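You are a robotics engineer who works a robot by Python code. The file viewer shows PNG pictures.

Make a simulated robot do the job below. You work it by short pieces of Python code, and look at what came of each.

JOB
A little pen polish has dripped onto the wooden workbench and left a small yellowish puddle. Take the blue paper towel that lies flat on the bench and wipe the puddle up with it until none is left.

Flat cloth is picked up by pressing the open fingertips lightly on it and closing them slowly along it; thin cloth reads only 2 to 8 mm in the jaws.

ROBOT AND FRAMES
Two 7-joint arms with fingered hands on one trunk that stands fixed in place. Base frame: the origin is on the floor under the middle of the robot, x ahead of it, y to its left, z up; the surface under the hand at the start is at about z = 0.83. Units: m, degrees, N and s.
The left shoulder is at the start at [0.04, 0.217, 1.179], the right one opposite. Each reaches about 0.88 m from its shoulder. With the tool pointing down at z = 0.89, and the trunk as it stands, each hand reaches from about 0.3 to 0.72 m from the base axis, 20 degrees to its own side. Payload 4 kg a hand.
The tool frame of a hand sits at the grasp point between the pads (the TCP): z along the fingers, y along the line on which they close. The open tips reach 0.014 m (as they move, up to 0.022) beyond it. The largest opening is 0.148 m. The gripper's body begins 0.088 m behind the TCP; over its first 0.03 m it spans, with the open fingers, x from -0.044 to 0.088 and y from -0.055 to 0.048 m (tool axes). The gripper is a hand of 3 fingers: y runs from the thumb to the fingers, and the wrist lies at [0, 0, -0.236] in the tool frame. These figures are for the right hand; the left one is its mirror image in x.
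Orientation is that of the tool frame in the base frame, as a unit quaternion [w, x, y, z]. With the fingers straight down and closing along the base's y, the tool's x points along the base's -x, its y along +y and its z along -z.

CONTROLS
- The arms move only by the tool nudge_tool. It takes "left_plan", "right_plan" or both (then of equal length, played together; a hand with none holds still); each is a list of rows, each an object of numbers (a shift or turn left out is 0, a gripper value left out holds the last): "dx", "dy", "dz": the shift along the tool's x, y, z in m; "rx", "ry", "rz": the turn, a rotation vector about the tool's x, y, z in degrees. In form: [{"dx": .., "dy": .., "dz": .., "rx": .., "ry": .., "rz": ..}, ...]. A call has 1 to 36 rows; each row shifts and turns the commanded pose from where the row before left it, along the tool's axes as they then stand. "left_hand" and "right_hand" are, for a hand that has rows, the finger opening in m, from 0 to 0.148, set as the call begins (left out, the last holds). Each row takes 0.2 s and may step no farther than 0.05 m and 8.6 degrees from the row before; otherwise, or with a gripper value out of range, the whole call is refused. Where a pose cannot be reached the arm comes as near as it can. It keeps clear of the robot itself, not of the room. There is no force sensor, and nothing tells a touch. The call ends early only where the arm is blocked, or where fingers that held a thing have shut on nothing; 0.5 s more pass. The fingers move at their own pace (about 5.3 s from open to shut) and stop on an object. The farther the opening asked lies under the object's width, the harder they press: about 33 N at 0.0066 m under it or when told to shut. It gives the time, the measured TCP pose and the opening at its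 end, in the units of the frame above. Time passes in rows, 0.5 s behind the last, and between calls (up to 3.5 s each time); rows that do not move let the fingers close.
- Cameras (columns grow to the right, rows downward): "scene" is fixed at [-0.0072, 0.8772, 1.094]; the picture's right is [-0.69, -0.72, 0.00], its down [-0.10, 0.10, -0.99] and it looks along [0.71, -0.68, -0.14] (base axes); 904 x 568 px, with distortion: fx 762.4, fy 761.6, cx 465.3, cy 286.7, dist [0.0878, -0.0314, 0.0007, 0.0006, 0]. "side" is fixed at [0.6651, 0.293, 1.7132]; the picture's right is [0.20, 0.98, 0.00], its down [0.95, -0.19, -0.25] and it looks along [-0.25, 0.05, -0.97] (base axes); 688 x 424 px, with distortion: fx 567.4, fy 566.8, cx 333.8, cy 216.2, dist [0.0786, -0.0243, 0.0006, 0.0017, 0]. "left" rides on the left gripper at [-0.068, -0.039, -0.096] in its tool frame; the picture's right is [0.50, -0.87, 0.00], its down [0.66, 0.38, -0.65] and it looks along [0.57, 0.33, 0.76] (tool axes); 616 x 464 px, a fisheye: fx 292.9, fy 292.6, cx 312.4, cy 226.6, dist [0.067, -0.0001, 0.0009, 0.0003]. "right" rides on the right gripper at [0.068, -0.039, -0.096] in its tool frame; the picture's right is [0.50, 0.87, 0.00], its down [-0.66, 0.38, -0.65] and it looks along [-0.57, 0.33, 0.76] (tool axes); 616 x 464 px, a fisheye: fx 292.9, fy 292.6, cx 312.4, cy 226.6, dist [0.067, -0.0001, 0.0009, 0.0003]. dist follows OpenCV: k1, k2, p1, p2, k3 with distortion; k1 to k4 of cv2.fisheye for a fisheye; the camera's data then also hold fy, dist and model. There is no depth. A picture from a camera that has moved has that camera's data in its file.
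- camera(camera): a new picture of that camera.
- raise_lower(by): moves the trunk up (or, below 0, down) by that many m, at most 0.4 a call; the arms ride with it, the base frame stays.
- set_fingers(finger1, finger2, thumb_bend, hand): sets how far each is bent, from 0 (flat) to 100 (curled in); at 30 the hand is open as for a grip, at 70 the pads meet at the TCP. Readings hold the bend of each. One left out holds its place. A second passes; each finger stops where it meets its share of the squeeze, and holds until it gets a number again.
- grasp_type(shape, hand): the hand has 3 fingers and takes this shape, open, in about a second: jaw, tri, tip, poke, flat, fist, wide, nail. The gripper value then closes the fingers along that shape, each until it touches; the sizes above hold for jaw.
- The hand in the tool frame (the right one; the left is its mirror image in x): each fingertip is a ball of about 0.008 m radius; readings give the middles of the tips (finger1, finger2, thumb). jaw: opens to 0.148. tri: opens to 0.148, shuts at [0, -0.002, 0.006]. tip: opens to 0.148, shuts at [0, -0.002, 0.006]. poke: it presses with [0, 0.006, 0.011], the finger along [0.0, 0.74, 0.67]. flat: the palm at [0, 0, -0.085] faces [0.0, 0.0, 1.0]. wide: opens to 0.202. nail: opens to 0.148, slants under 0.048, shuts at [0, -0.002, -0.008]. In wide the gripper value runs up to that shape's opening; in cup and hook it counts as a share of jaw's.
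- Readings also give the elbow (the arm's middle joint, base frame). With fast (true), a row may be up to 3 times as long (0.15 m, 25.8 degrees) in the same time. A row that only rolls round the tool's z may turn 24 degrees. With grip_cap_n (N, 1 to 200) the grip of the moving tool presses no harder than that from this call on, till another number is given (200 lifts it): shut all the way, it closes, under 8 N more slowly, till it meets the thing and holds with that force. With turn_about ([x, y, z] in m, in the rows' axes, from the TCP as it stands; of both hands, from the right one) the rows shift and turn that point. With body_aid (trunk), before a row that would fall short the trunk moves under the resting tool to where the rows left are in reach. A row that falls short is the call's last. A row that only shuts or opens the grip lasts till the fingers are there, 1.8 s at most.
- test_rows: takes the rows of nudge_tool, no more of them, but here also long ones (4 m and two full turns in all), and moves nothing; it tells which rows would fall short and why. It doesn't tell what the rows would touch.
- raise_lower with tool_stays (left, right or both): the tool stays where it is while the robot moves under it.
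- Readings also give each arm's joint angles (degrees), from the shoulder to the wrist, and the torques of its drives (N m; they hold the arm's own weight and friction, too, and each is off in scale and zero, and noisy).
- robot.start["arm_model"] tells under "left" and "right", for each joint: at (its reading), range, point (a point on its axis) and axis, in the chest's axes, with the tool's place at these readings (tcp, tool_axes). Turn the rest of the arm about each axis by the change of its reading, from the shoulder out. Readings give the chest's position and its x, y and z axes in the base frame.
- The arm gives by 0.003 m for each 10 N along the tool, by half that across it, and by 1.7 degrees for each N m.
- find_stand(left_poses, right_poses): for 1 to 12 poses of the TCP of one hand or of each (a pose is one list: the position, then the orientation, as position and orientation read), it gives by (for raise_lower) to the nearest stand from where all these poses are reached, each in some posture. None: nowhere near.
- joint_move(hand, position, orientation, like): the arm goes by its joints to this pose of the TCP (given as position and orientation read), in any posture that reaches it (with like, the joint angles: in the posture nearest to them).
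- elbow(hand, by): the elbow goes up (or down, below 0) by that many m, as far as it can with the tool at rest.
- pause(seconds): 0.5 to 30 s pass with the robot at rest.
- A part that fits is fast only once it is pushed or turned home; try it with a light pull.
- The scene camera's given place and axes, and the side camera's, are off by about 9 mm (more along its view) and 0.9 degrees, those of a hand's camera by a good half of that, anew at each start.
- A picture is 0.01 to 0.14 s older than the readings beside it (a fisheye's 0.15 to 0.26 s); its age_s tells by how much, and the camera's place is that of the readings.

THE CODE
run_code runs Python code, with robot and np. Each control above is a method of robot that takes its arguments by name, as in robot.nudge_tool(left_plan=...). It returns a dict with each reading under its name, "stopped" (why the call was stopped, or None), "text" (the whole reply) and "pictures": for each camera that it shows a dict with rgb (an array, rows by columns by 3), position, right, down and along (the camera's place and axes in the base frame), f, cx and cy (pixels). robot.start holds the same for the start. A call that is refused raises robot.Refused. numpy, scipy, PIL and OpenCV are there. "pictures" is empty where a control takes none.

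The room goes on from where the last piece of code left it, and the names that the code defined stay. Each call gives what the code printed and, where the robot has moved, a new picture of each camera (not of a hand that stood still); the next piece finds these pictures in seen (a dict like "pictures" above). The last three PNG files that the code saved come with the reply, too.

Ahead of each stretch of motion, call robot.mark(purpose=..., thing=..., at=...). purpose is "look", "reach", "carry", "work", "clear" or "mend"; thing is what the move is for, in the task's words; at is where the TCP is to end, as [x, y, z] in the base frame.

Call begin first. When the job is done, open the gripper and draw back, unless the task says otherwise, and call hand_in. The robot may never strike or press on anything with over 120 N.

Request:
begin()

```text
The code runs in /workdir/runs/start0.
t: 0.0
left_position: [0.4131, 0.5028, 1.1079]
left_orientation: [-0.001, 0.0, 1.0, -0.001]
left_opening: 0.1477
left_shape: jaw
left_bend: [30.0, 30.0, 30.0]
left_fingertips: [[-0.0711, 0.0406, 0.0057], [0.0718, 0.0414, 0.0051], [-0.0002, -0.0818, 0.0058]]
left_joint angles: [96.4, 0.2, 65.8, 92.4, 20.4, 150.1, 112.6]
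left_joint torques: [26.65, -1.93, -7.01, -0.02, 0.04, -0.09, -0.05]
left_elbow: [0.4005, 0.2445, 1.2287]
right_position: [0.449, 0.0614, 1.0709]
right_orientation: [0.0, -0.001, 1.0, -0.001]
right_opening: 0.1479
right_shape: jaw
right_bend: [30.0, 30.0, 30.0]
right_fingertips: [[0.0711, 0.0413, 0.0063], [-0.0713, 0.0412, 0.0058], [0.0, -0.0812, 0.0062]]
right_joint angles: [104.9, 4.2, -85.7, 88.8, -115.0, 117.6, 136.3]
right_joint torques: [18.4, 1.38, 6.5, -2.45, 0.04, -0.01, 0.12]
right_elbow: [0.3936, -0.2128, 1.2728]
trunk travel left (down, up): [-0.349, 0.156]
chest position: [0.0055, 0.0022, 1.178]
chest axes: [[1.0, 0.0, -0.0049], [0.0, 1.0, -0.0013], [0.0049, 0.0013, 1.0]]
at 0 s; pictures: scene, right, left, side
```

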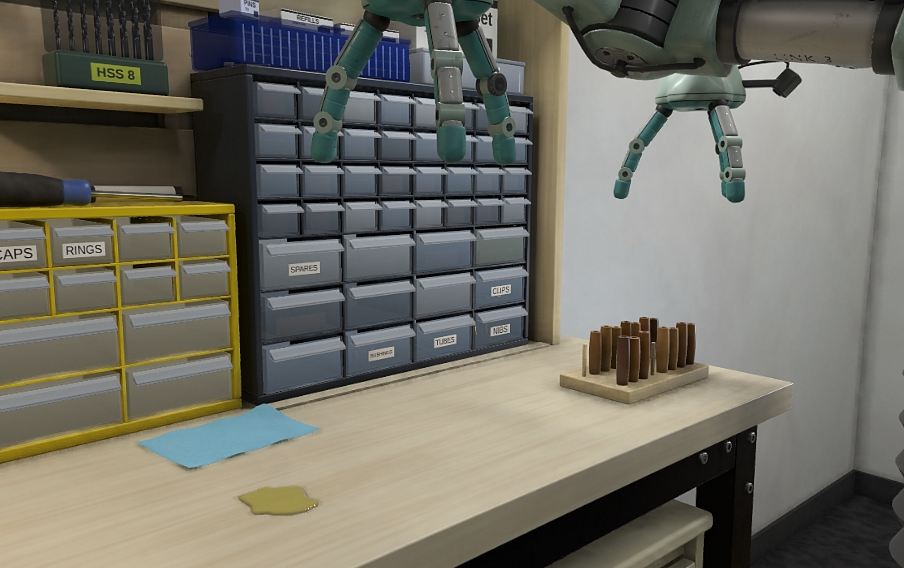

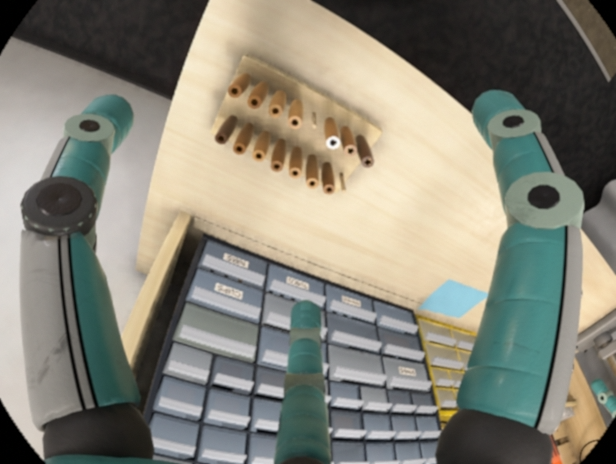

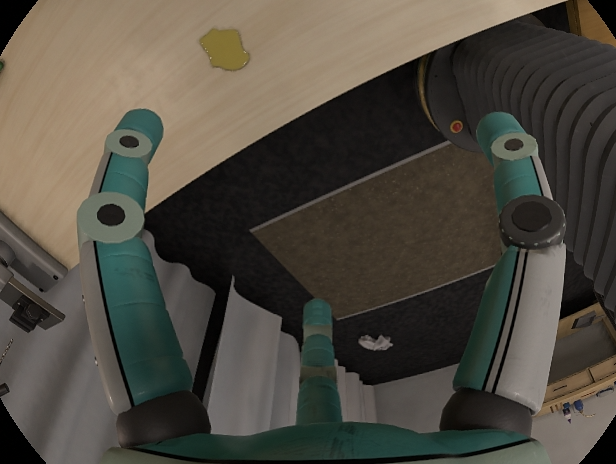

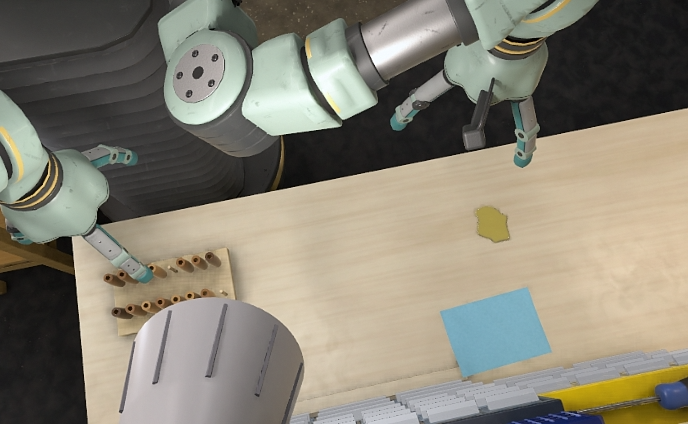

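```python
import cv2, json
from PIL import Image
from scipy.spatial.transform import Rotation as Rot
S=robot.start
print(S.keys())
for k,p in S['pictures'].items():
    print(k,{a:(b if a!='rgb' else b.shape) for a,b in p.items()})
print(json.dumps(S['arm_model']['left'],default=str))
for k,p in S['pictures'].items():
    Image.fromarray(p['rgb']).save(f's_{k}.png')
```

```text
dict_keys(['stopped', 'text', 't', 'left_position', 'left_orientation', 'left_opening', 'left_shape', 'left_bend', 'left_fingertips', 'left_joint angles', 'left_joint torques', 'left_elbow', 'right_position', 'right_orientation', 'right_opening', 'right_shape', 'right_bend', 'right_fingertips', 'right_joint angles', 'right_joint torques', 'right_elbow', 'trunk travel left (down, up)', 'chest position', 'chest axes', 'pictures', 'arm_model'])
scene {'position': array([-0.0072,  0.8772,  1.094 ]), 'right': array([-0.6921, -0.7218,  0.    ]), 'down': array([-0.1042,  0.0999, -0.9895]), 'along': array([ 0.7143, -0.6848, -0.1444]), 'f': 762.4, 'cx': 465.3, 'cy': 286.7, 'fy': 761.6, 'dist': array([ 0.0878, -0.0314,  0.0007,  0.0006,  0.    ]), 'model': 'radial', 'age_s': 0.103, 'rgb': (568, 904, 3)}
right {'position': array([0.3817, 0.0224, 1.1669]), 'right': array([-0.5017,  0.8651,  0.0016]), 'down': array([0.6552, 0.3788, 0.6536]), 'along': array([ 0.5648,  0.3289, -0.7569]), 'f': 292.9, 'cx': 312.4, 'cy': 226.6, 'fy': 292.6, 'dist': array([ 0.067 , -0.0001,  0.0009,  0.0003]), 'model': 'fisheye', 'age_s': 0.184, 'rgb': (464, 616, 3)}
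left {'position': array([0.4797, 0.4625, 1.203 ]), 'right': array([-4.992e-01, -8.665e-01, -2.000e-04]), 'down': array([-0.6548,  0.3772,  0.655 ]), 'along': array([-0.5675,  0.3271, -0.7556]), 'f': 292.9, 'cx': 312.4, 'cy': 226.6, 'fy': 292.6, 'dist': array([ 0.067 , -0.0001,  0.0009,  0.0003]), 'model': 'fisheye', 'age_s': 0.22, 'rgb': (464, 616, 3)}
side {'position': array([0.6651, 0.293 , 1.7132]), 'right': array([0.2003, 0.9797, 0.    ]), 'down': array([ 0.9478, -0.1938, -0.2532]), 'along': array([-0.2481,  0.0507, -0.9674]), 'f': 567.4, 'cx': 333.8, 'cy': 216.2, 'fy': 566.8, 'dist': array([ 0.0786, -0.0243,  0.0006,  0.0017,  0.    ]), 'model': 'radial', 'age_s': 0.071, 'rgb': (424, 688, 3)}
{"at": [96.42, 0.23, 65.85, 92.39, 20.35, 150.07, 112.56], "range": [[-66.0, 170.0], [-23.0, 147.0], [-147.0, 147.0], [2.0, 144.0], [-164.0, 164.0], [-164.0, 164.0], [-172.0, 172.0]], "point": [[0.0342, 0.1448, 0.0012], [0.0342, 0.215, 0.0013], [0.143, 0.2154, 0.0141], [0.3954, 0.2438, 0.0561], [0.4169, 0.326, 0.0959], [0.3994, 0.4981, 0.1718], [0.3999, 0.4983, 0.1168]], "axis": [[0.0, -1.0, -0.0013], [-0.1167, -0.0013, 0.9932], [-0.9932, -0.0038, -0.1167], [-0.1048, -0.4104, 0.9059], [0.0928, -0.911, -0.4019], [-0.3369, -0.8014, 0.4942], [-0.0097, -0.0034, 0.9999]], "slides": [false, false, false, false, false, false, false], "tcp": [0.4017, 0.4989, -0.0639], "tool_axes": [[-1.0, -0.0001, -0.0097], [-0.0001, 1.0, 0.0034], [0.0097, 0.0034, -0.9999]]}
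at 0 s; pictures: s_right.png, s_left.png, s_side.png
```

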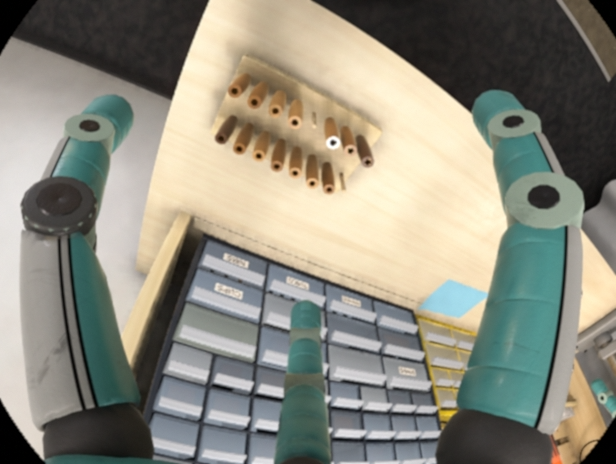

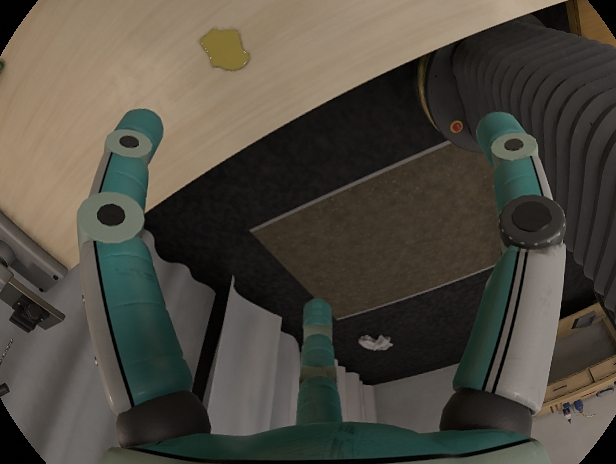

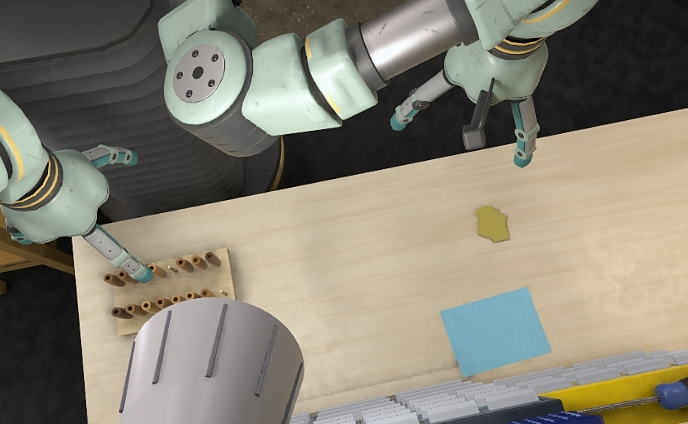

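```python
def KD(p):
    return np.array([[p['f'],0,p['cx']],[0,p['fy'],p['cy']],[0,0,1.]]),np.array(p['dist'],float)
def ray(p,uv):
    K,D=KD(p); a=np.array(uv,float).reshape(-1,1,2)
    n=(cv2.fisheye.undistortPoints(a,K,D) if p['model']=='fisheye' else cv2.undistortPoints(a,K,D)).reshape(-1,2)
    d=n[:,:1]*p['right']+n[:,1:]*p['down']+p['along']
    return d/np.linalg.norm(d,axis=1,keepdims=True)
def onz(p,uv,z):
    d=ray(p,uv); o=np.array(p['position']); return o+d*((z-o[2])/d[:,2:])
def proj(p,X):
    X=np.array(X,float).reshape(-1,3)-p['position']
    c=np.stack([X@p['right'],X@p['down'],X@p['along']],1).reshape(-1,1,3)
    K,D=KD(p)
    f=cv2.fisheye.projectPoints if p['model']=='fisheye' else cv2.projectPoints
    return f(c,np.zeros(3),np.zeros(3),K,D)[0].reshape(-1,2)
def tri(*obs):
    A=np.zeros((3,3));b=np.zeros(3);L=[]
    for p,uv in obs:
        d=ray(p,uv)[0];M=np.eye(3)-np.outer(d,d);A+=M;b+=M@p['position'];L.append((M,p['position']))
    X=np.linalg.solve(A,b);return X,[float(np.linalg.norm(M@(X-o))) for M,o in L]
def crop(p,box,s,name):
    im=Image.fromarray(p['rgb']).crop(box); im=im.resize((im.width*s,im.height*s),Image.BICUBIC); im.save(name)
np.set_printoptions(precision=4,suppress=True)
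P=S['pictures']
def blue(p):
    h=cv2.cvtColor(p['rgb'],cv2.COLOR_RGB2HSV)
    return ((h[...,0]>88)&(h[...,0]<104)&(h[...,1]>60)&(h[...,2]>120)).astype(np.uint8)
def yel(p):
    h=cv2.cvtColor(p['rgb'],cv2.COLOR_RGB2HSV)
    return ((h[...,0]>18)&(h[...,0]<34)&(h[...,1]>110)).astype(np.uint8)
def cont(m,uv):
    cs,_=cv2.findContours(m,cv2.RETR_EXTERNAL,cv2.CHAIN_APPROX_NONE)
    for c in cs:
        if cv2.pointPolygonTest(c,uv,False)>=0: return c.reshape(-1,2)
for k,uv in (('scene',(230,435)),('side',(495,335))):
    c=cont(blue(P[k]),uv); a=cv2.approxPolyDP(c,5,True).reshape(-1,2); print(k,a); print(onz(P[k],a,0.83))
pud={}
for k,uv in (('scene',(280,500)),('side',(492,224)),('left',(226,50))):
    c=cont(yel(P[k]),uv); pud[k]=c
    for z in (0.82,0.83,0.84):
        W=onz(P[k],c,z); print(k,z,W.mean(0),W.min(0),W.max(0))
crop(P['scene'],(110,380,350,540),4,'a.png'); crop(P['side'],(410,180,590,410),4,'b.png')
```

```text
scene [[316 428]
 [261 404]
 [237 417]
 [140 443]
 [194 466]]
[[0.6631 0.4524 0.83  ]
 [0.781  0.4506 0.83  ]
 [0.756  0.4932 0.83  ]
 [0.748  0.5994 0.83  ]
 [0.6515 0.5889 0.83  ]]
side [[526 288]
 [441 312]
 [463 375]
 [549 351]]
[[0.61   0.6064 0.83  ]
 [0.6203 0.4697 0.83  ]
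 [0.7159 0.4781 0.83  ]
 [0.7067 0.612  0.83  ]]
scene 0.82 [0.5519 0.5622 0.82  ] [0.5201 0.5357 0.82  ] [0.5831 0.588  0.82  ]
scene 0.83 [0.5315 0.5737 0.83  ] [0.5009 0.5482 0.83  ] [0.5615 0.5985 0.83  ]
scene 0.84 [0.5111 0.5852 0.84  ] [0.4816 0.5606 0.84  ] [0.54   0.6091 0.84  ]
side 0.82 [0.4998 0.5864 0.82  ] [0.469  0.5618 0.82  ] [0.5286 0.6117 0.82  ]
side 0.83 [0.5017 0.5831 0.83  ] [0.4712 0.5588 0.83  ] [0.5302 0.6081 0.83  ]
side 0.84 [0.5035 0.5798 0.84  ] [0.4734 0.5558 0.84  ] [0.5317 0.6045 0.84  ]
left 0.82 [0.4974 0.5769 0.82  ] [0.4664 0.5517 0.82  ] [0.528  0.6031 0.82  ]
left 0.83 [0.4969 0.5739 0.83  ] [0.4668 0.5494 0.83  ] [0.5267 0.5994 0.83  ]
left 0.84 [0.4965 0.5709 0.84  ] [0.4671 0.547  0.84  ] [0.5255 0.5957 0.84  ]
at 0 s; pictures: a.png, b.png
```

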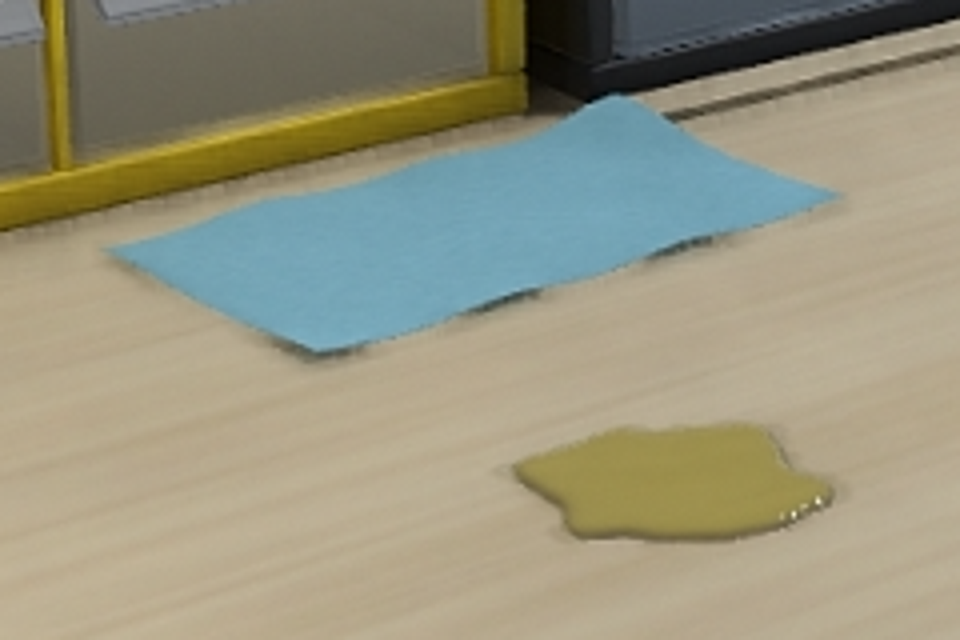

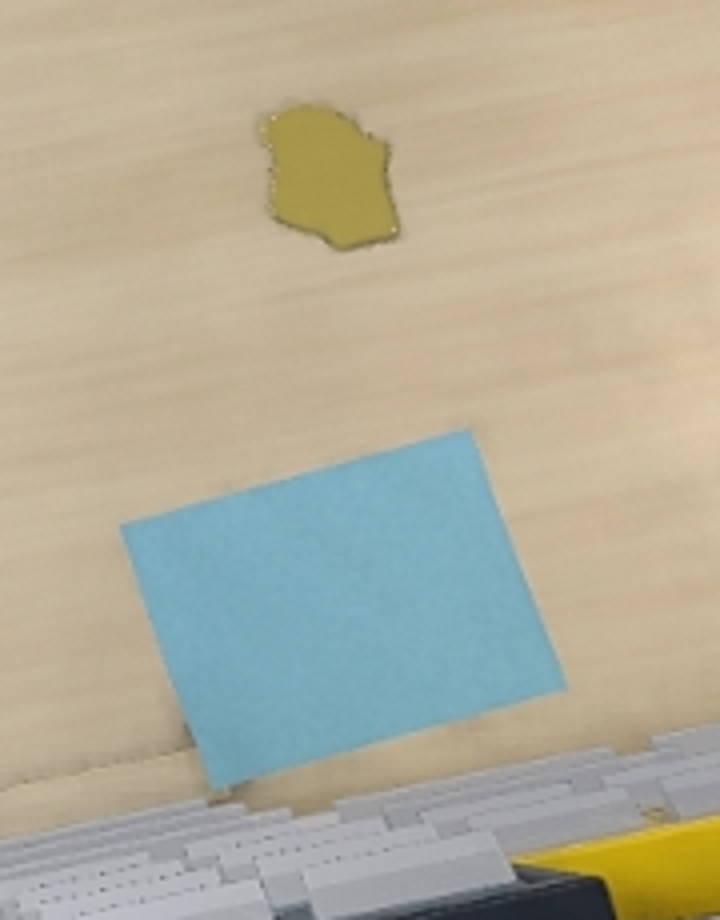

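```python
from PIL import ImageDraw
def RT(r,h='left'):
    q=r[h+'_orientation']; return Rot.from_quat([q[1],q[2],q[3],q[0]]),np.array(r[h+'_position'],float)
def tips(r,h='left'):
    R,t=RT(r,h); return R.apply(r[h+'_fingertips'])+t
T=np.vstack([tips(S,'left'),tips(S,'right')]); print(T)
def cropm(p,box,s,name,pts=()):
    im=Image.fromarray(p['rgb']).crop(box); im=im.resize((im.width*s,im.height*s),Image.BICUBIC)
    d=ImageDraw.Draw(im)
    for u,v in pts:
        x=(u+.5-box[0])*s;y=(v+.5-box[1])*s; d.ellipse([x-3,y-3,x+3,y+3],fill='red')
    im.save(name)
print(proj(P['scene'],T),proj(P['side'],T))
cropm(P['scene'],(290,90,770,220),3,'a.png',proj(P['scene'],T))
cropm(P['side'],(60,80,560,340),3,'b.png',proj(P['side'],T))
cropm(P['right'],(130,0,510,360),3,'c.png',proj(P['right'],T[3:]))
```

```text
[[ 0.4842  0.5434  1.102 ]
 [ 0.3413  0.5442  1.1029]
 [ 0.4133  0.421   1.1023]
 [ 0.3778  0.1025  1.0645]
 [ 0.5202  0.1027  1.065 ]
 [ 0.4492 -0.0198  1.0649]]
[[334.0883 164.4914]
 [463.9904 161.0096]
 [513.1402 164.9228]
 [744.2734 202.6855]
 [628.4496 199.6648]
 [736.1729 198.3965]] [[518.4845 158.7105]
 [486.2424  47.4872]
 [398.4893 122.4826]
 [131.1377 157.2232]
 [145.3405 271.9185]
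 [ 30.2137 233.7543]]
at 0 s; pictures: a.png, b.png, c.png
```

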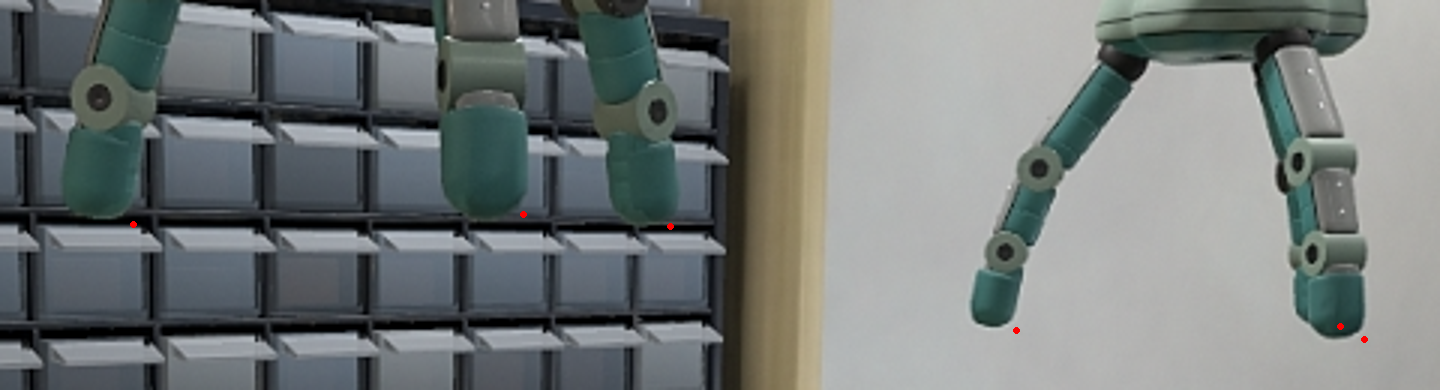

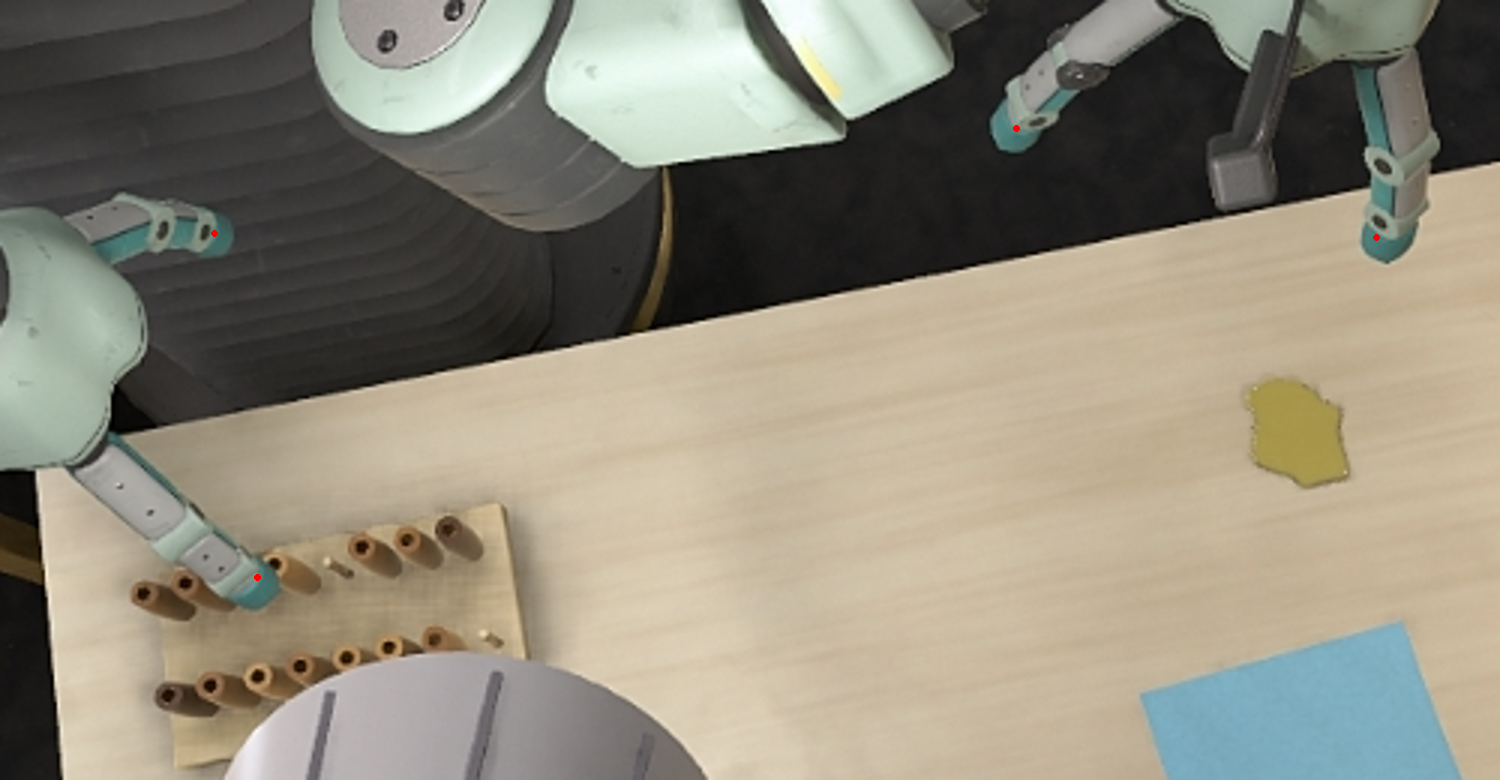

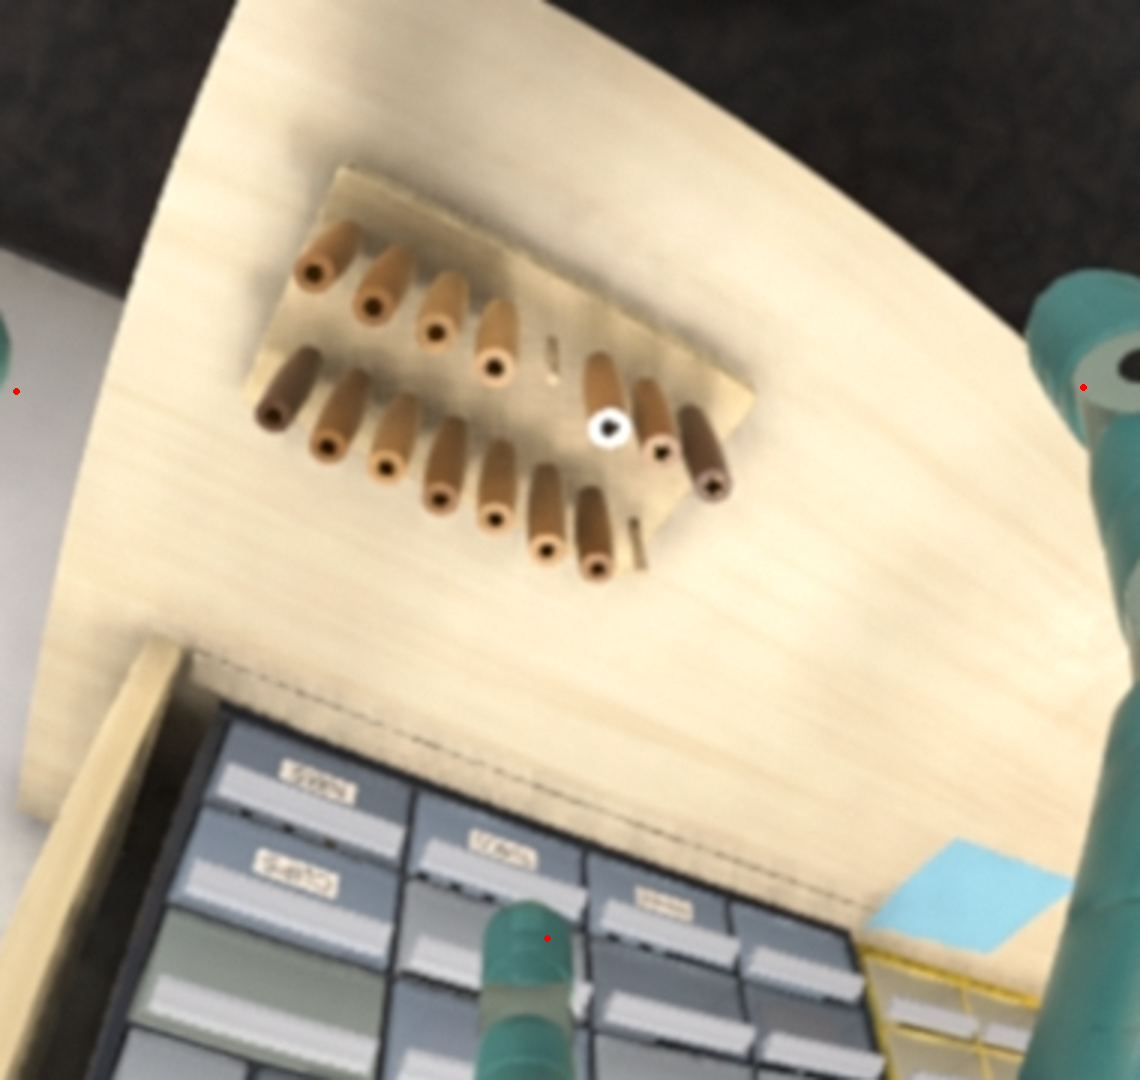

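```python
from scipy.optimize import least_squares
cams=['scene','side','left','right']
known=[('scene',T[0],(322.8,151.8)),('scene',T[1],(450.8,149.2)),('scene',T[2],(504.2,154.8)),('scene',T[3],(735.2,194.5)),('scene',T[4],(620.8,191.8)),
('side',T[0],(522.2,158.8)),('side',T[2],(397.2,122.8)),('side',T[3],(130.5,157.8)),('side',T[4],(144.8,275.2))]
feats={'tA':{'scene':(320.3,428.5),'side':(439.5,311),'right':(448.8,278.8)},
'tB':{'scene':(263.3,403),'side':(463,377.3),'right':(418.2,308.5)},
'tC':{'scene':(135.3,441.8),'side':(551.3,351.5),'right':(457.8,317.2)},
'tD':{'scene':(189,467.5),'side':(527,286.8)},
'p1':{'scene':(237.8,496.5),'side':(509.5,238.5),'left':(199.5,41)},
'p2':{'scene':(254,513.8),'side':(506.5,216),'left':(212,66)},
'p3':{'scene':(318.3,503.3),'side':(475,210),'left':(250,55)},
'n1':{'right':(367.2,161.5),'side':(208.8,255.5)},'n2':{'right':(349.8,150.2),'side':(194.8,259.8)},
'n3':{'right':(332.5,141.8),'side':(179.5,262.2)},'n4':{'right':(233.8,90.5),'side':(107.2,277.5)},
'n5':{'right':(220.2,137.5),'side':(115.2,311.5)},'n6':{'right':(328.5,188.8),'side':(204.8,292.2)},
'r1':{'right':(381.2,131.5),'side':(226.5,247.5),'scene':(629,393)}}
def adj(p,d):
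    q=dict(p); R=Rot.from_rotvec(d[3:]); q['position']=p['position']+d[:3]
    for a in('right','down','along'): q[a]=R.apply(p[a])
    return q
names=list(feats)
X0=np.array([tri(*[(P[c],uv) for c,uv in feats[n].items()])[0] for n in names])
def res(x):
    D=x[:24].reshape(4,6);X=x[24:].reshape(-1,3);Q={c:adj(P[c],D[i]) for i,c in enumerate(cams)};r=[]
    for i,c in enumerate(cams):
        k=1 if i<2 else .55
        r+=list(D[i,:3]/(0.006*k))+list(D[i,3:]/np.radians(.6*k))
    for c,Xk,uv in known: r+=list((proj(Q[c],Xk)[0]-uv)/1.5)
    for n,Xn in zip(names,X):
        for c,uv in feats[n].items(): r+=list((proj(Q[c],Xn)[0]-uv)/1.0)
    r+=[(X[4,2]-X[5,2])/.001,(X[4,2]-X[6,2])/.001]
    return np.array(r)
sol=least_squares(res,np.r_[np.zeros(24),X0.ravel()],x_scale=.01)
Dc=sol.x[:24].reshape(4,6);print(Dc[:,:3],np.degrees(Dc[:,3:]),sol.cost)
sd=np.sqrt(np.diag(np.linalg.inv(sol.jac.T@sol.jac)))[24:].reshape(-1,3)
for n,X,s in zip(names,sol.x[24:].reshape(-1,3),sd):print(n,X,s)
Q={c:adj(P[c],Dc[i]) for i,c in enumerate(cams)}
print('yellow base',onz(Q['scene'],[(241,407),(0,463)],0.83),'dark base',onz(Q['scene'],[(258,405),(528,343)],0.83))
print('edge',onz(Q['side'],[(280,189),(687,108)],.83))
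for z in (0.9,1.0,1.1,1.2,1.3): print(z,proj(Q['scene'],[[0.74,0.485,z]]))
```

```text
[[-0.0049 -0.0043 -0.0028]
 [-0.0027  0.0041 -0.0043]
 [ 0.0016  0.0035  0.0015]
 [ 0.0019  0.0044 -0.0022]] [[ 0.0112  0.722  -0.1731]
 [-0.4029  0.0023 -0.0645]
 [ 0.2461 -0.1062 -0.1026]
 [ 0.0533  0.0195 -0.1449]] 12.307005610346016
tA [0.6163 0.4648 0.8323] [0.0019 0.0015 0.0021]
tB [0.7148 0.4726 0.8379] [0.0021 0.0016 0.0024]
tC [0.7056 0.6095 0.832 ] [0.0023 0.0018 0.0026]
tD [0.6068 0.6028 0.8336] [0.0022 0.0017 0.0023]
p1 [0.5276 0.5993 0.8313] [0.0019 0.0015 0.002 ]
p2 [0.4921 0.605  0.8313] [0.0019 0.0015 0.002 ]
p3 [0.4751 0.5591 0.8308] [0.0018 0.0015 0.0019]
n1 [0.4765 0.1455 0.9019] [0.0015 0.0016 0.0031]
n2 [0.477  0.1245 0.8973] [0.0016 0.0016 0.0032]
n3 [0.4768 0.1035 0.9011] [0.0016 0.0016 0.0033]
n4 [ 0.4771 -0.0011  0.8967] [0.0017 0.002  0.0041]
n5 [0.5276 0.0049 0.8969] [0.0018 0.002  0.0036]
n6 [0.5271 0.1311 0.8973] [0.0016 0.0016 0.0031]
r1 [0.4562 0.163  0.8432] [0.0015 0.0016 0.0018]
yellow base [[0.7402 0.485  0.83  ]
 [0.7402 0.7097 0.83  ]] dark base [[0.7339 0.4682 0.83  ]
 [0.7339 0.0183 0.83  ]]
edge [[0.3747 0.261  0.83  ]
 [0.3752 0.9359 0.83  ]]
0.9 [[238.9929 344.487 ]]
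1.0 [[235.5963 252.5202]]
1.1 [[231.5126 156.7688]]
1.2 [[226.6833  56.2783]]
1.3 [[221.1009 -49.9473]]
at 0 s; pictures: none, as the robot has not moved
```

```python
for z in (0.88,0.95,1.03): print(z,onz(Q['side'],[(494,380),(562,366.5),(570,364),(460,380)],z))
R0,p0=RT(S)
Rdown=Rot.from_quat([0,1,0,0])
def ori(yaw,lean,az=0):
    ax=np.array([np.sin(np.radians(az)),-np.cos(np.radians(az)),0])
    return Rot.from_rotvec(ax*np.radians(lean))*Rot.from_euler('z',yaw,degrees=True)*Rdown
cmd=[p0.copy(),R0]
def rows_for(poses,start=None):
    p,R=start or cmd; out=[]
    for q,Rq in poses:
        d=R.inv().apply(np.array(q)-p); w=(R.inv()*Rq).as_rotvec(degrees=True)
        out.append(dict(zip(('dx','dy','dz','rx','ry','rz'),map(float,[*d,*w])))); p,R=np.array(q,float),Rq
    return out
def line(a,b,n,ease=True):
    out=[];w=(a[1].inv()*b[1]).as_rotvec()
    for i in range(1,n+1):
        s=i/n
        if ease: s=s*s*(3-2*s)
        out.append((np.array(a[0])*(1-s)+np.array(b[0])*s,a[1]*Rot.from_rotvec(w*s)))
    return out
print(ori(-26,18,4).apply(S['left_fingertips']))
for lean in (12,15,17,19,21):
    Rg=ori(-26,lean,4)
    ps=line(cmd,([0.64,0.533,0.90],Rg),12)+line(([0.64,0.533,0.90],Rg),([0.655,0.533,0.855],Rg),4)
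    print(lean,robot.test_rows(left_plan=rows_for(ps))['text'])
```

```text
0.88 [[0.7247 0.5047 0.88  ]
 [0.7249 0.6008 0.88  ]
 [0.7238 0.6125 0.88  ]
 [0.7158 0.4589 0.88  ]]
0.95 [[0.7194 0.4871 0.95  ]
 [0.7197 0.5751 0.95  ]
 [0.7186 0.5858 0.95  ]
 [0.7113 0.4452 0.95  ]]
1.03 [[0.7134 0.4671 1.03  ]
 [0.7136 0.5458 1.03  ]
 [0.7127 0.5554 1.03  ]
 [0.7061 0.4296 1.03  ]]
[[ 0.0795  0.0052  0.0199]
 [-0.0428  0.0689 -0.0177]
 [-0.0319 -0.0733 -0.0181]]
12 left hand would fall short: row 15 (row 15: joint 7 at its end (1 is at the shoulder); short by 0.013 m and 0.0 degrees; the last pose is in reach with the trunk moved by -0.05 m; with body_aid the robot looks for a place from which the rows are in reach)
left fingertips at the last pose, as now bent (base frame): [[0.735, 0.538, 0.869], [0.61, 0.6, 0.843], [0.62, 0.458, 0.843]]
15 every row is in reach
left fingertips at the last pose, as now bent (base frame): [[0.735, 0.537, 0.873], [0.611, 0.6, 0.841], [0.621, 0.458, 0.841]]
17 every row is in reach
left fingertips at the last pose, as now bent (base frame): [[0.734, 0.537, 0.876], [0.612, 0.6, 0.84], [0.621, 0.458, 0.839]]
19 every row is in reach
left fingertips at the last pose, as now bent (base frame): [[0.733, 0.537, 0.879], [0.612, 0.6, 0.839], [0.622, 0.458, 0.838]]
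21 every row is in reach
left fingertips at the last pose, as now bent (base frame): [[0.732, 0.537, 0.882], [0.613, 0.6, 0.837], [0.623, 0.458, 0.837]]
at 0 s; pictures: scene, side
```

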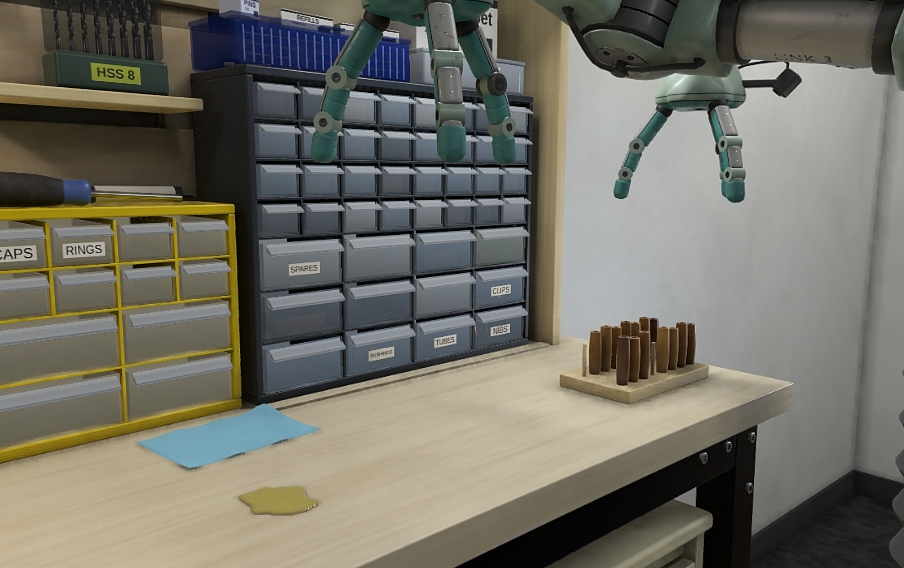

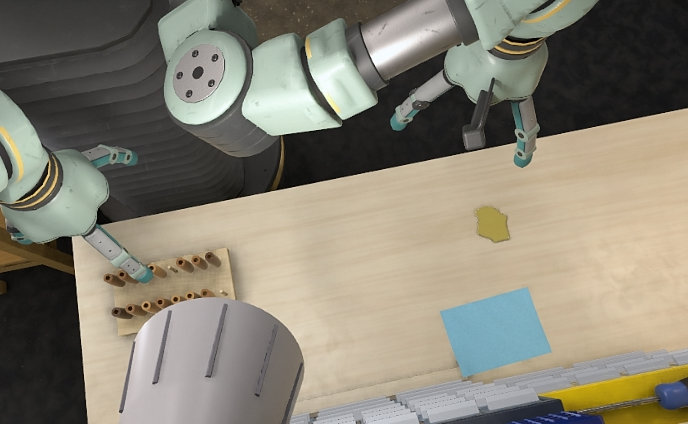

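```python
log=[]
def go(poses,**kw):
    r=robot.nudge_tool(left_plan=rows_for(poses),**kw)
    cmd[0],cmd[1]=np.array(poses[-1][0],float),poses[-1][1]
    R,p=RT(r); log.append(r)
    print('stopped',r['stopped'],'t',r['t'],'pos',p,'err',p-cmd[0],'rot err',(R*cmd[1].inv()).as_rotvec(degrees=True))
    for k in('left_opening','left_bend','left_fingertips','left_joint angles','left_joint torques','chest position'):print(k,r.get(k))
    print('tips',tips(r))
    return r
def cal(k,p=None): return adj(p or seen[k],Dc[cams.index(k)])
Rg=ori(-26,16,4)
hover=np.array([0.642,0.534,0.885])
robot.mark(purpose='reach',thing='blue paper towel',at=[0.654,0.536,0.856])
r=go(line(cmd,(hover,Rg),15),left_hand=0.058)
```

```text
stopped None t 4.3 pos [0.6409 0.5324 0.8889] err [-0.0011 -0.0016  0.0039] rot err [ 0.1689 -0.3822  0.1087]
left_opening 0.0585
left_bend [55.0, 55.0, 54.0]
left_fingertips [[-0.0324, 0.018, 0.0058], [0.0322, 0.0183, 0.0044], [0.0004, -0.0367, 0.0057]]
left_joint angles [70.7, 13.9, 56.0, 46.5, 107.3, 109.7, 159.9]
left_joint torques [30.66, 2.01, -3.38, 4.81, 0.2, -0.09, 0.08]
chest position [0.0058, 0.0024, 1.1778]
tips [[0.678  0.5344 0.8938]
 [0.6219 0.5631 0.8795]
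 [0.6269 0.4998 0.8781]]
at 4 s; pictures: scene, left, side
```

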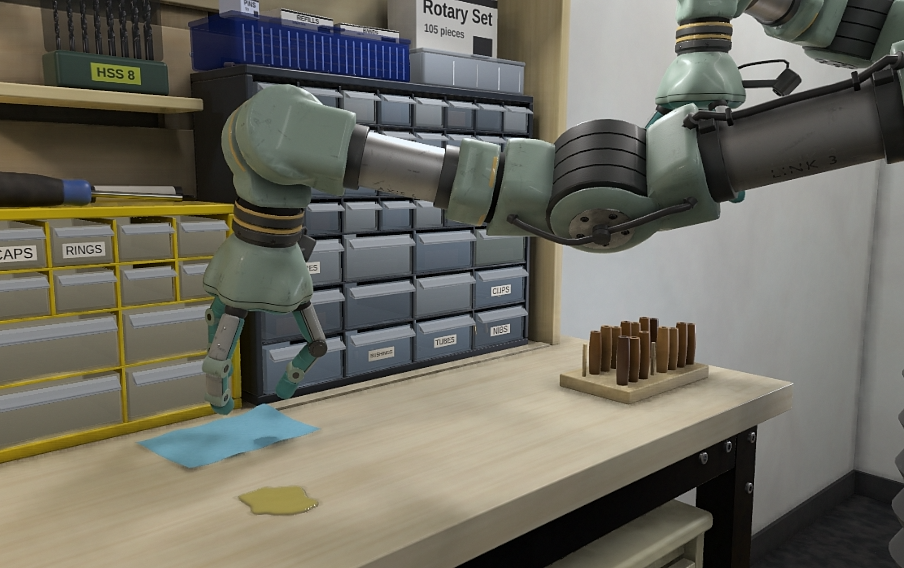

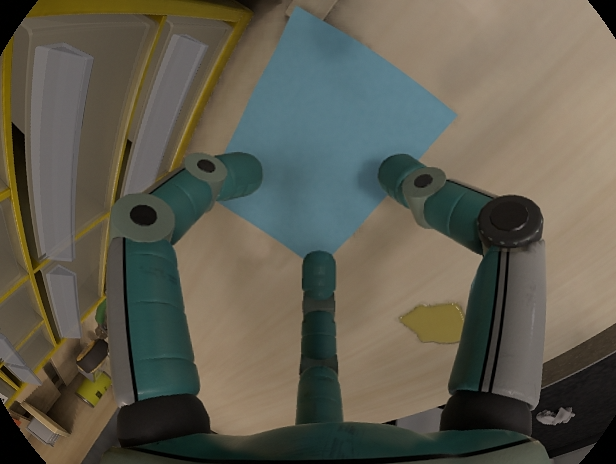

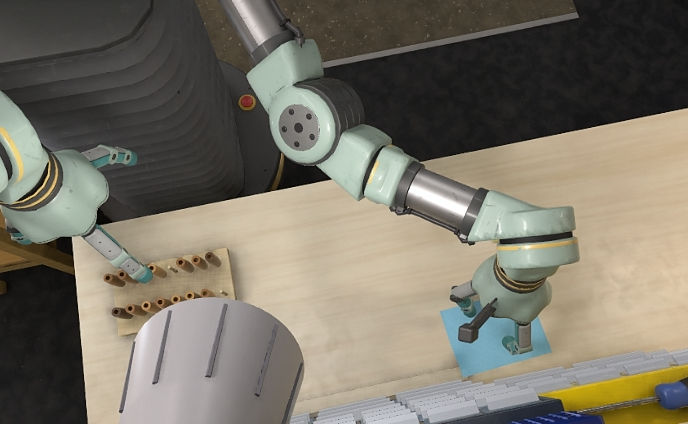

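```python
c=robot.camera(camera='left'); print(c['text'])
L=cal('left',c['pictures']['left']); L1raw=c['pictures']['left']
for n,uv in (('tA',(458,116)),('tB',(297,5)),('p1',(398.5,319))):
    print(n,onz(L,[uv],0.831),tri((L,uv),(Q['scene'],feats[n]['scene'])),tri((L,uv),(Q['side'],feats[n]['side'])))
print(tri((L,(398.5,319)),(Q['left'],feats['p1']['left'])))
print('yellow base',onz(L,[(249,14),(215,92),(194,135)],0.83))
try:
    Tn=tips(c)
except Exception as e: Tn=tips(r)
print(Tn)
cropm(seen['scene'],(120,290,380,480),4,'a.png',proj(Q['scene'],Tn))
cropm(seen['side'],(420,250,600,410),5,'b.png',proj(Q['side'],Tn))
```

```text
taken
tA [[0.6127 0.4675 0.831 ]] (array([0.6133, 0.4673, 0.8335]), [0.00021317967315604273, 0.00021317967315600075]) (array([0.6149, 0.4658, 0.8335]), [0.0022087636598263354, 0.002208763659826452])
tB [[0.7132 0.4739 0.831 ]] (array([0.7108, 0.474 , 0.8388]), [0.00043226969897755026, 0.00043226969897760593]) (array([0.7163, 0.4748, 0.8233]), [0.0006306182390596047, 0.0006306182390595729])
p1 [[0.5282 0.6006 0.831 ]] (array([0.5285, 0.5995, 0.8316]), [0.0005584108207496585, 0.0005584108207496106]) (array([0.529 , 0.5992, 0.8322]), [0.00043803735662970955, 0.0004380373566298965])
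(array([0.527 , 0.6007, 0.8296]), [0.000887841358971573, 0.0008878413589715133])
yellow base [[0.7344 0.4917 0.83  ]
 [0.7306 0.5422 0.83  ]
 [0.7316 0.5768 0.83  ]]
[[0.678  0.5344 0.8938]
 [0.6219 0.5631 0.8795]
 [0.6269 0.4998 0.8781]]
at 4 s; pictures: a.png, b.png
```

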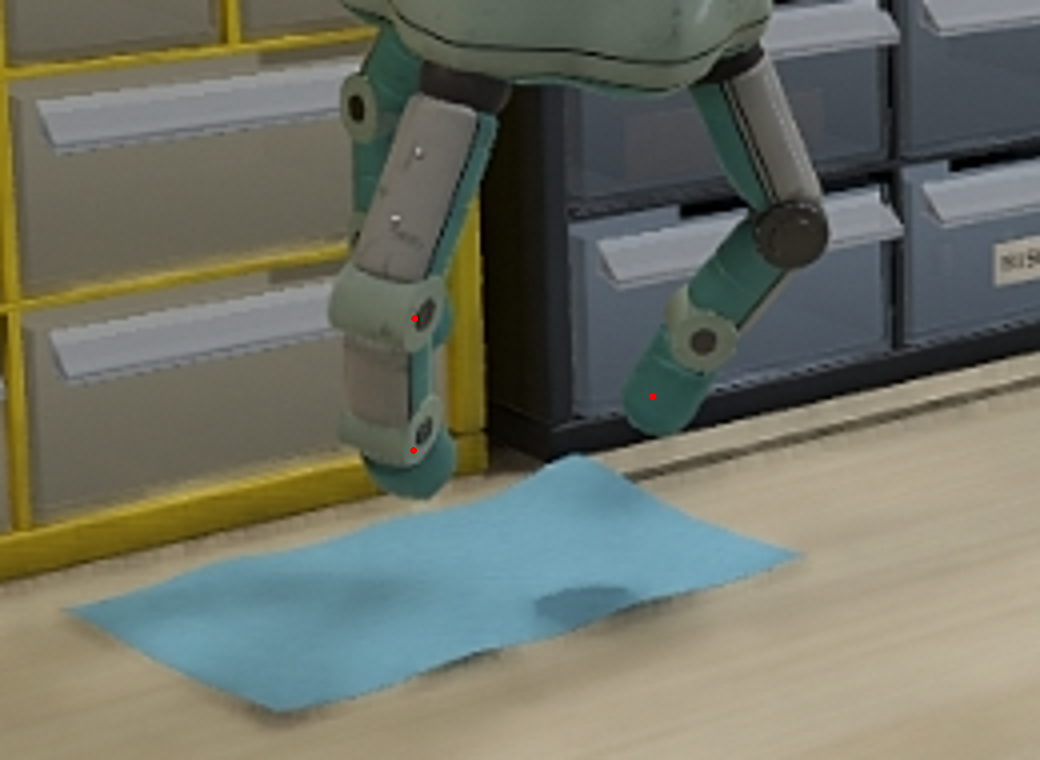

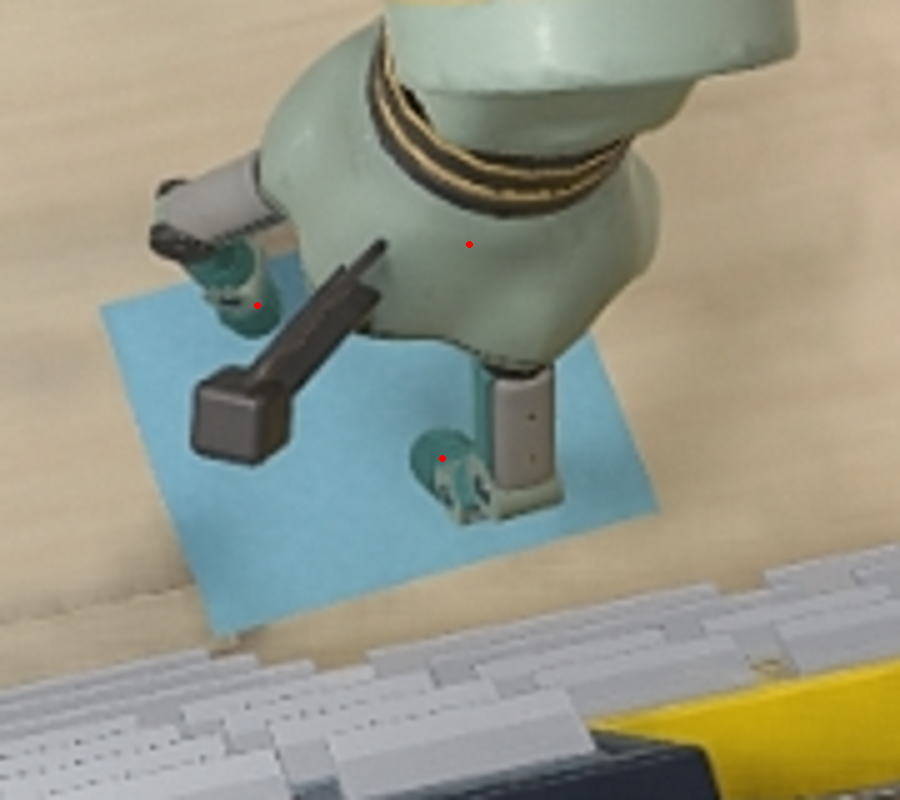

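```python
robot.mark(purpose='reach',thing='blue paper towel',at=[0.654,0.537,0.848])
a=cmd[0].copy(); d=np.array([0.013,0.004,-0.041]); n=7; ps=[]
for i in range(1,n+1):
    s=i/n; sz=1-(1-s)**2*(1+s); sx=min(1,s*1.4); sx=sx*sx*(3-2*sx)
    ps.append((a+d*[sx,sx,sz],Rg))
r=go(ps)
```

```text
stopped None t 6.2 pos [0.654  0.5373 0.8498] err [-0.001  -0.0007  0.0058] rot err [-0.0826 -0.3406  0.2994]
left_opening 0.0588
left_bend [55.0, 55.0, 54.0]
left_fingertips [[-0.0324, 0.018, 0.0058], [0.0322, 0.0183, 0.0044], [-0.0001, -0.0361, 0.0059]]
left_joint angles [71.6, 18.3, 58.5, 31.3, 112.4, 95.8, 170.9]
left_joint torques [24.62, 2.69, -1.13, 3.04, -0.38, -0.42, -0.06]
chest position [0.0051, 0.0012, 1.1761]
tips [[0.6911 0.5395 0.8547]
 [0.6349 0.5679 0.8402]
 [0.6408 0.5049 0.8391]]
at 6 s; pictures: scene, left, side
```

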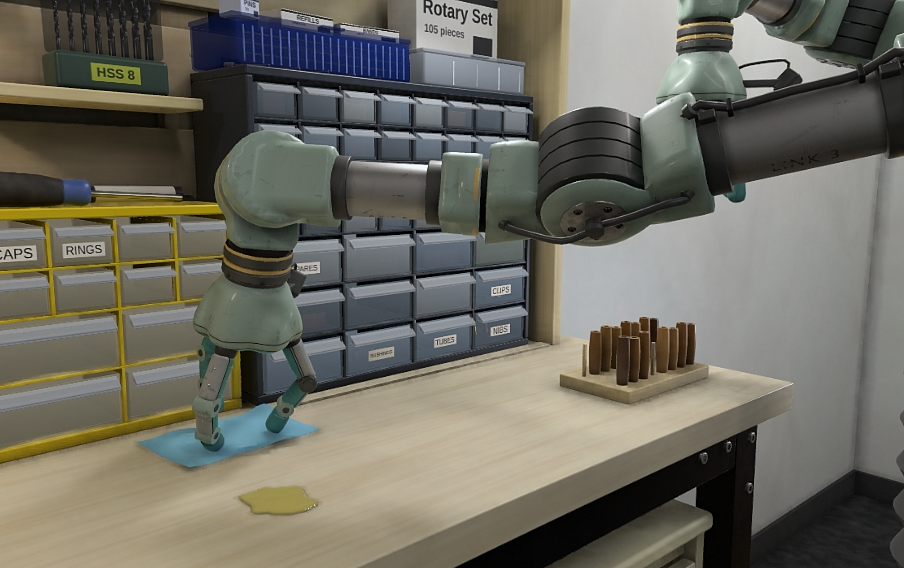

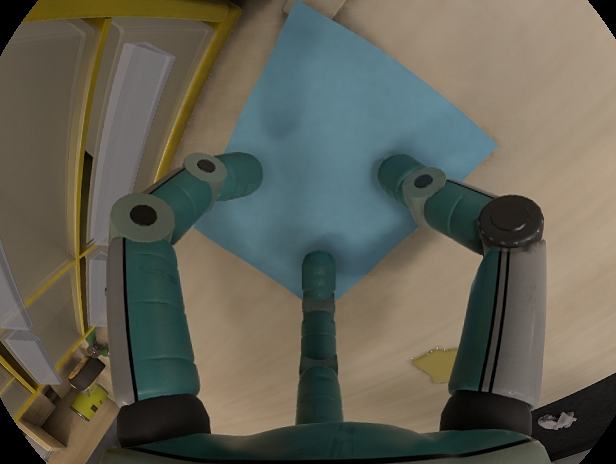

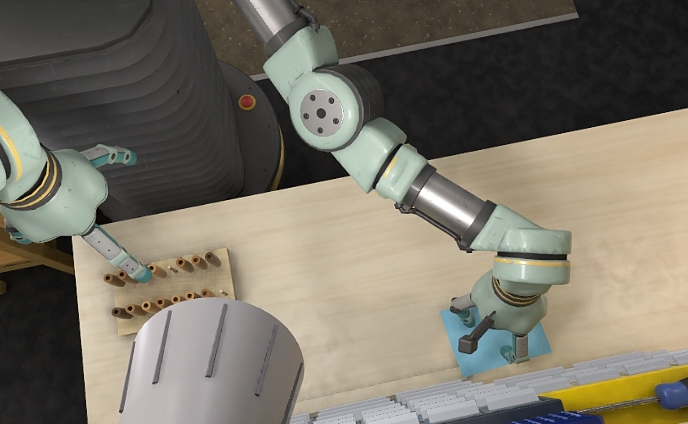

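```python
cropm(seen['scene'],(130,370,330,480),6,'a.png',proj(Q['scene'],tips(r)))
crop(seen['left'],(180,100,510,330),3,'b.png')
for x in log: print(x['chest axes'],x['trunk travel left (down, up)'],x['right_position'])
```

```text
[[1.0, 0.0, -0.0052], [0.0, 1.0, -0.0015], [0.0052, 0.0015, 1.0]] [-0.349, 0.156] [0.449, 0.0609, 1.0707]
[[1.0, -0.0001, -0.0041], [0.0001, 1.0, -0.0007], [0.0041, 0.0007, 1.0]] [-0.349, 0.156] [0.4494, 0.0605, 1.0697]
at 6 s; pictures: a.png, b.png
```

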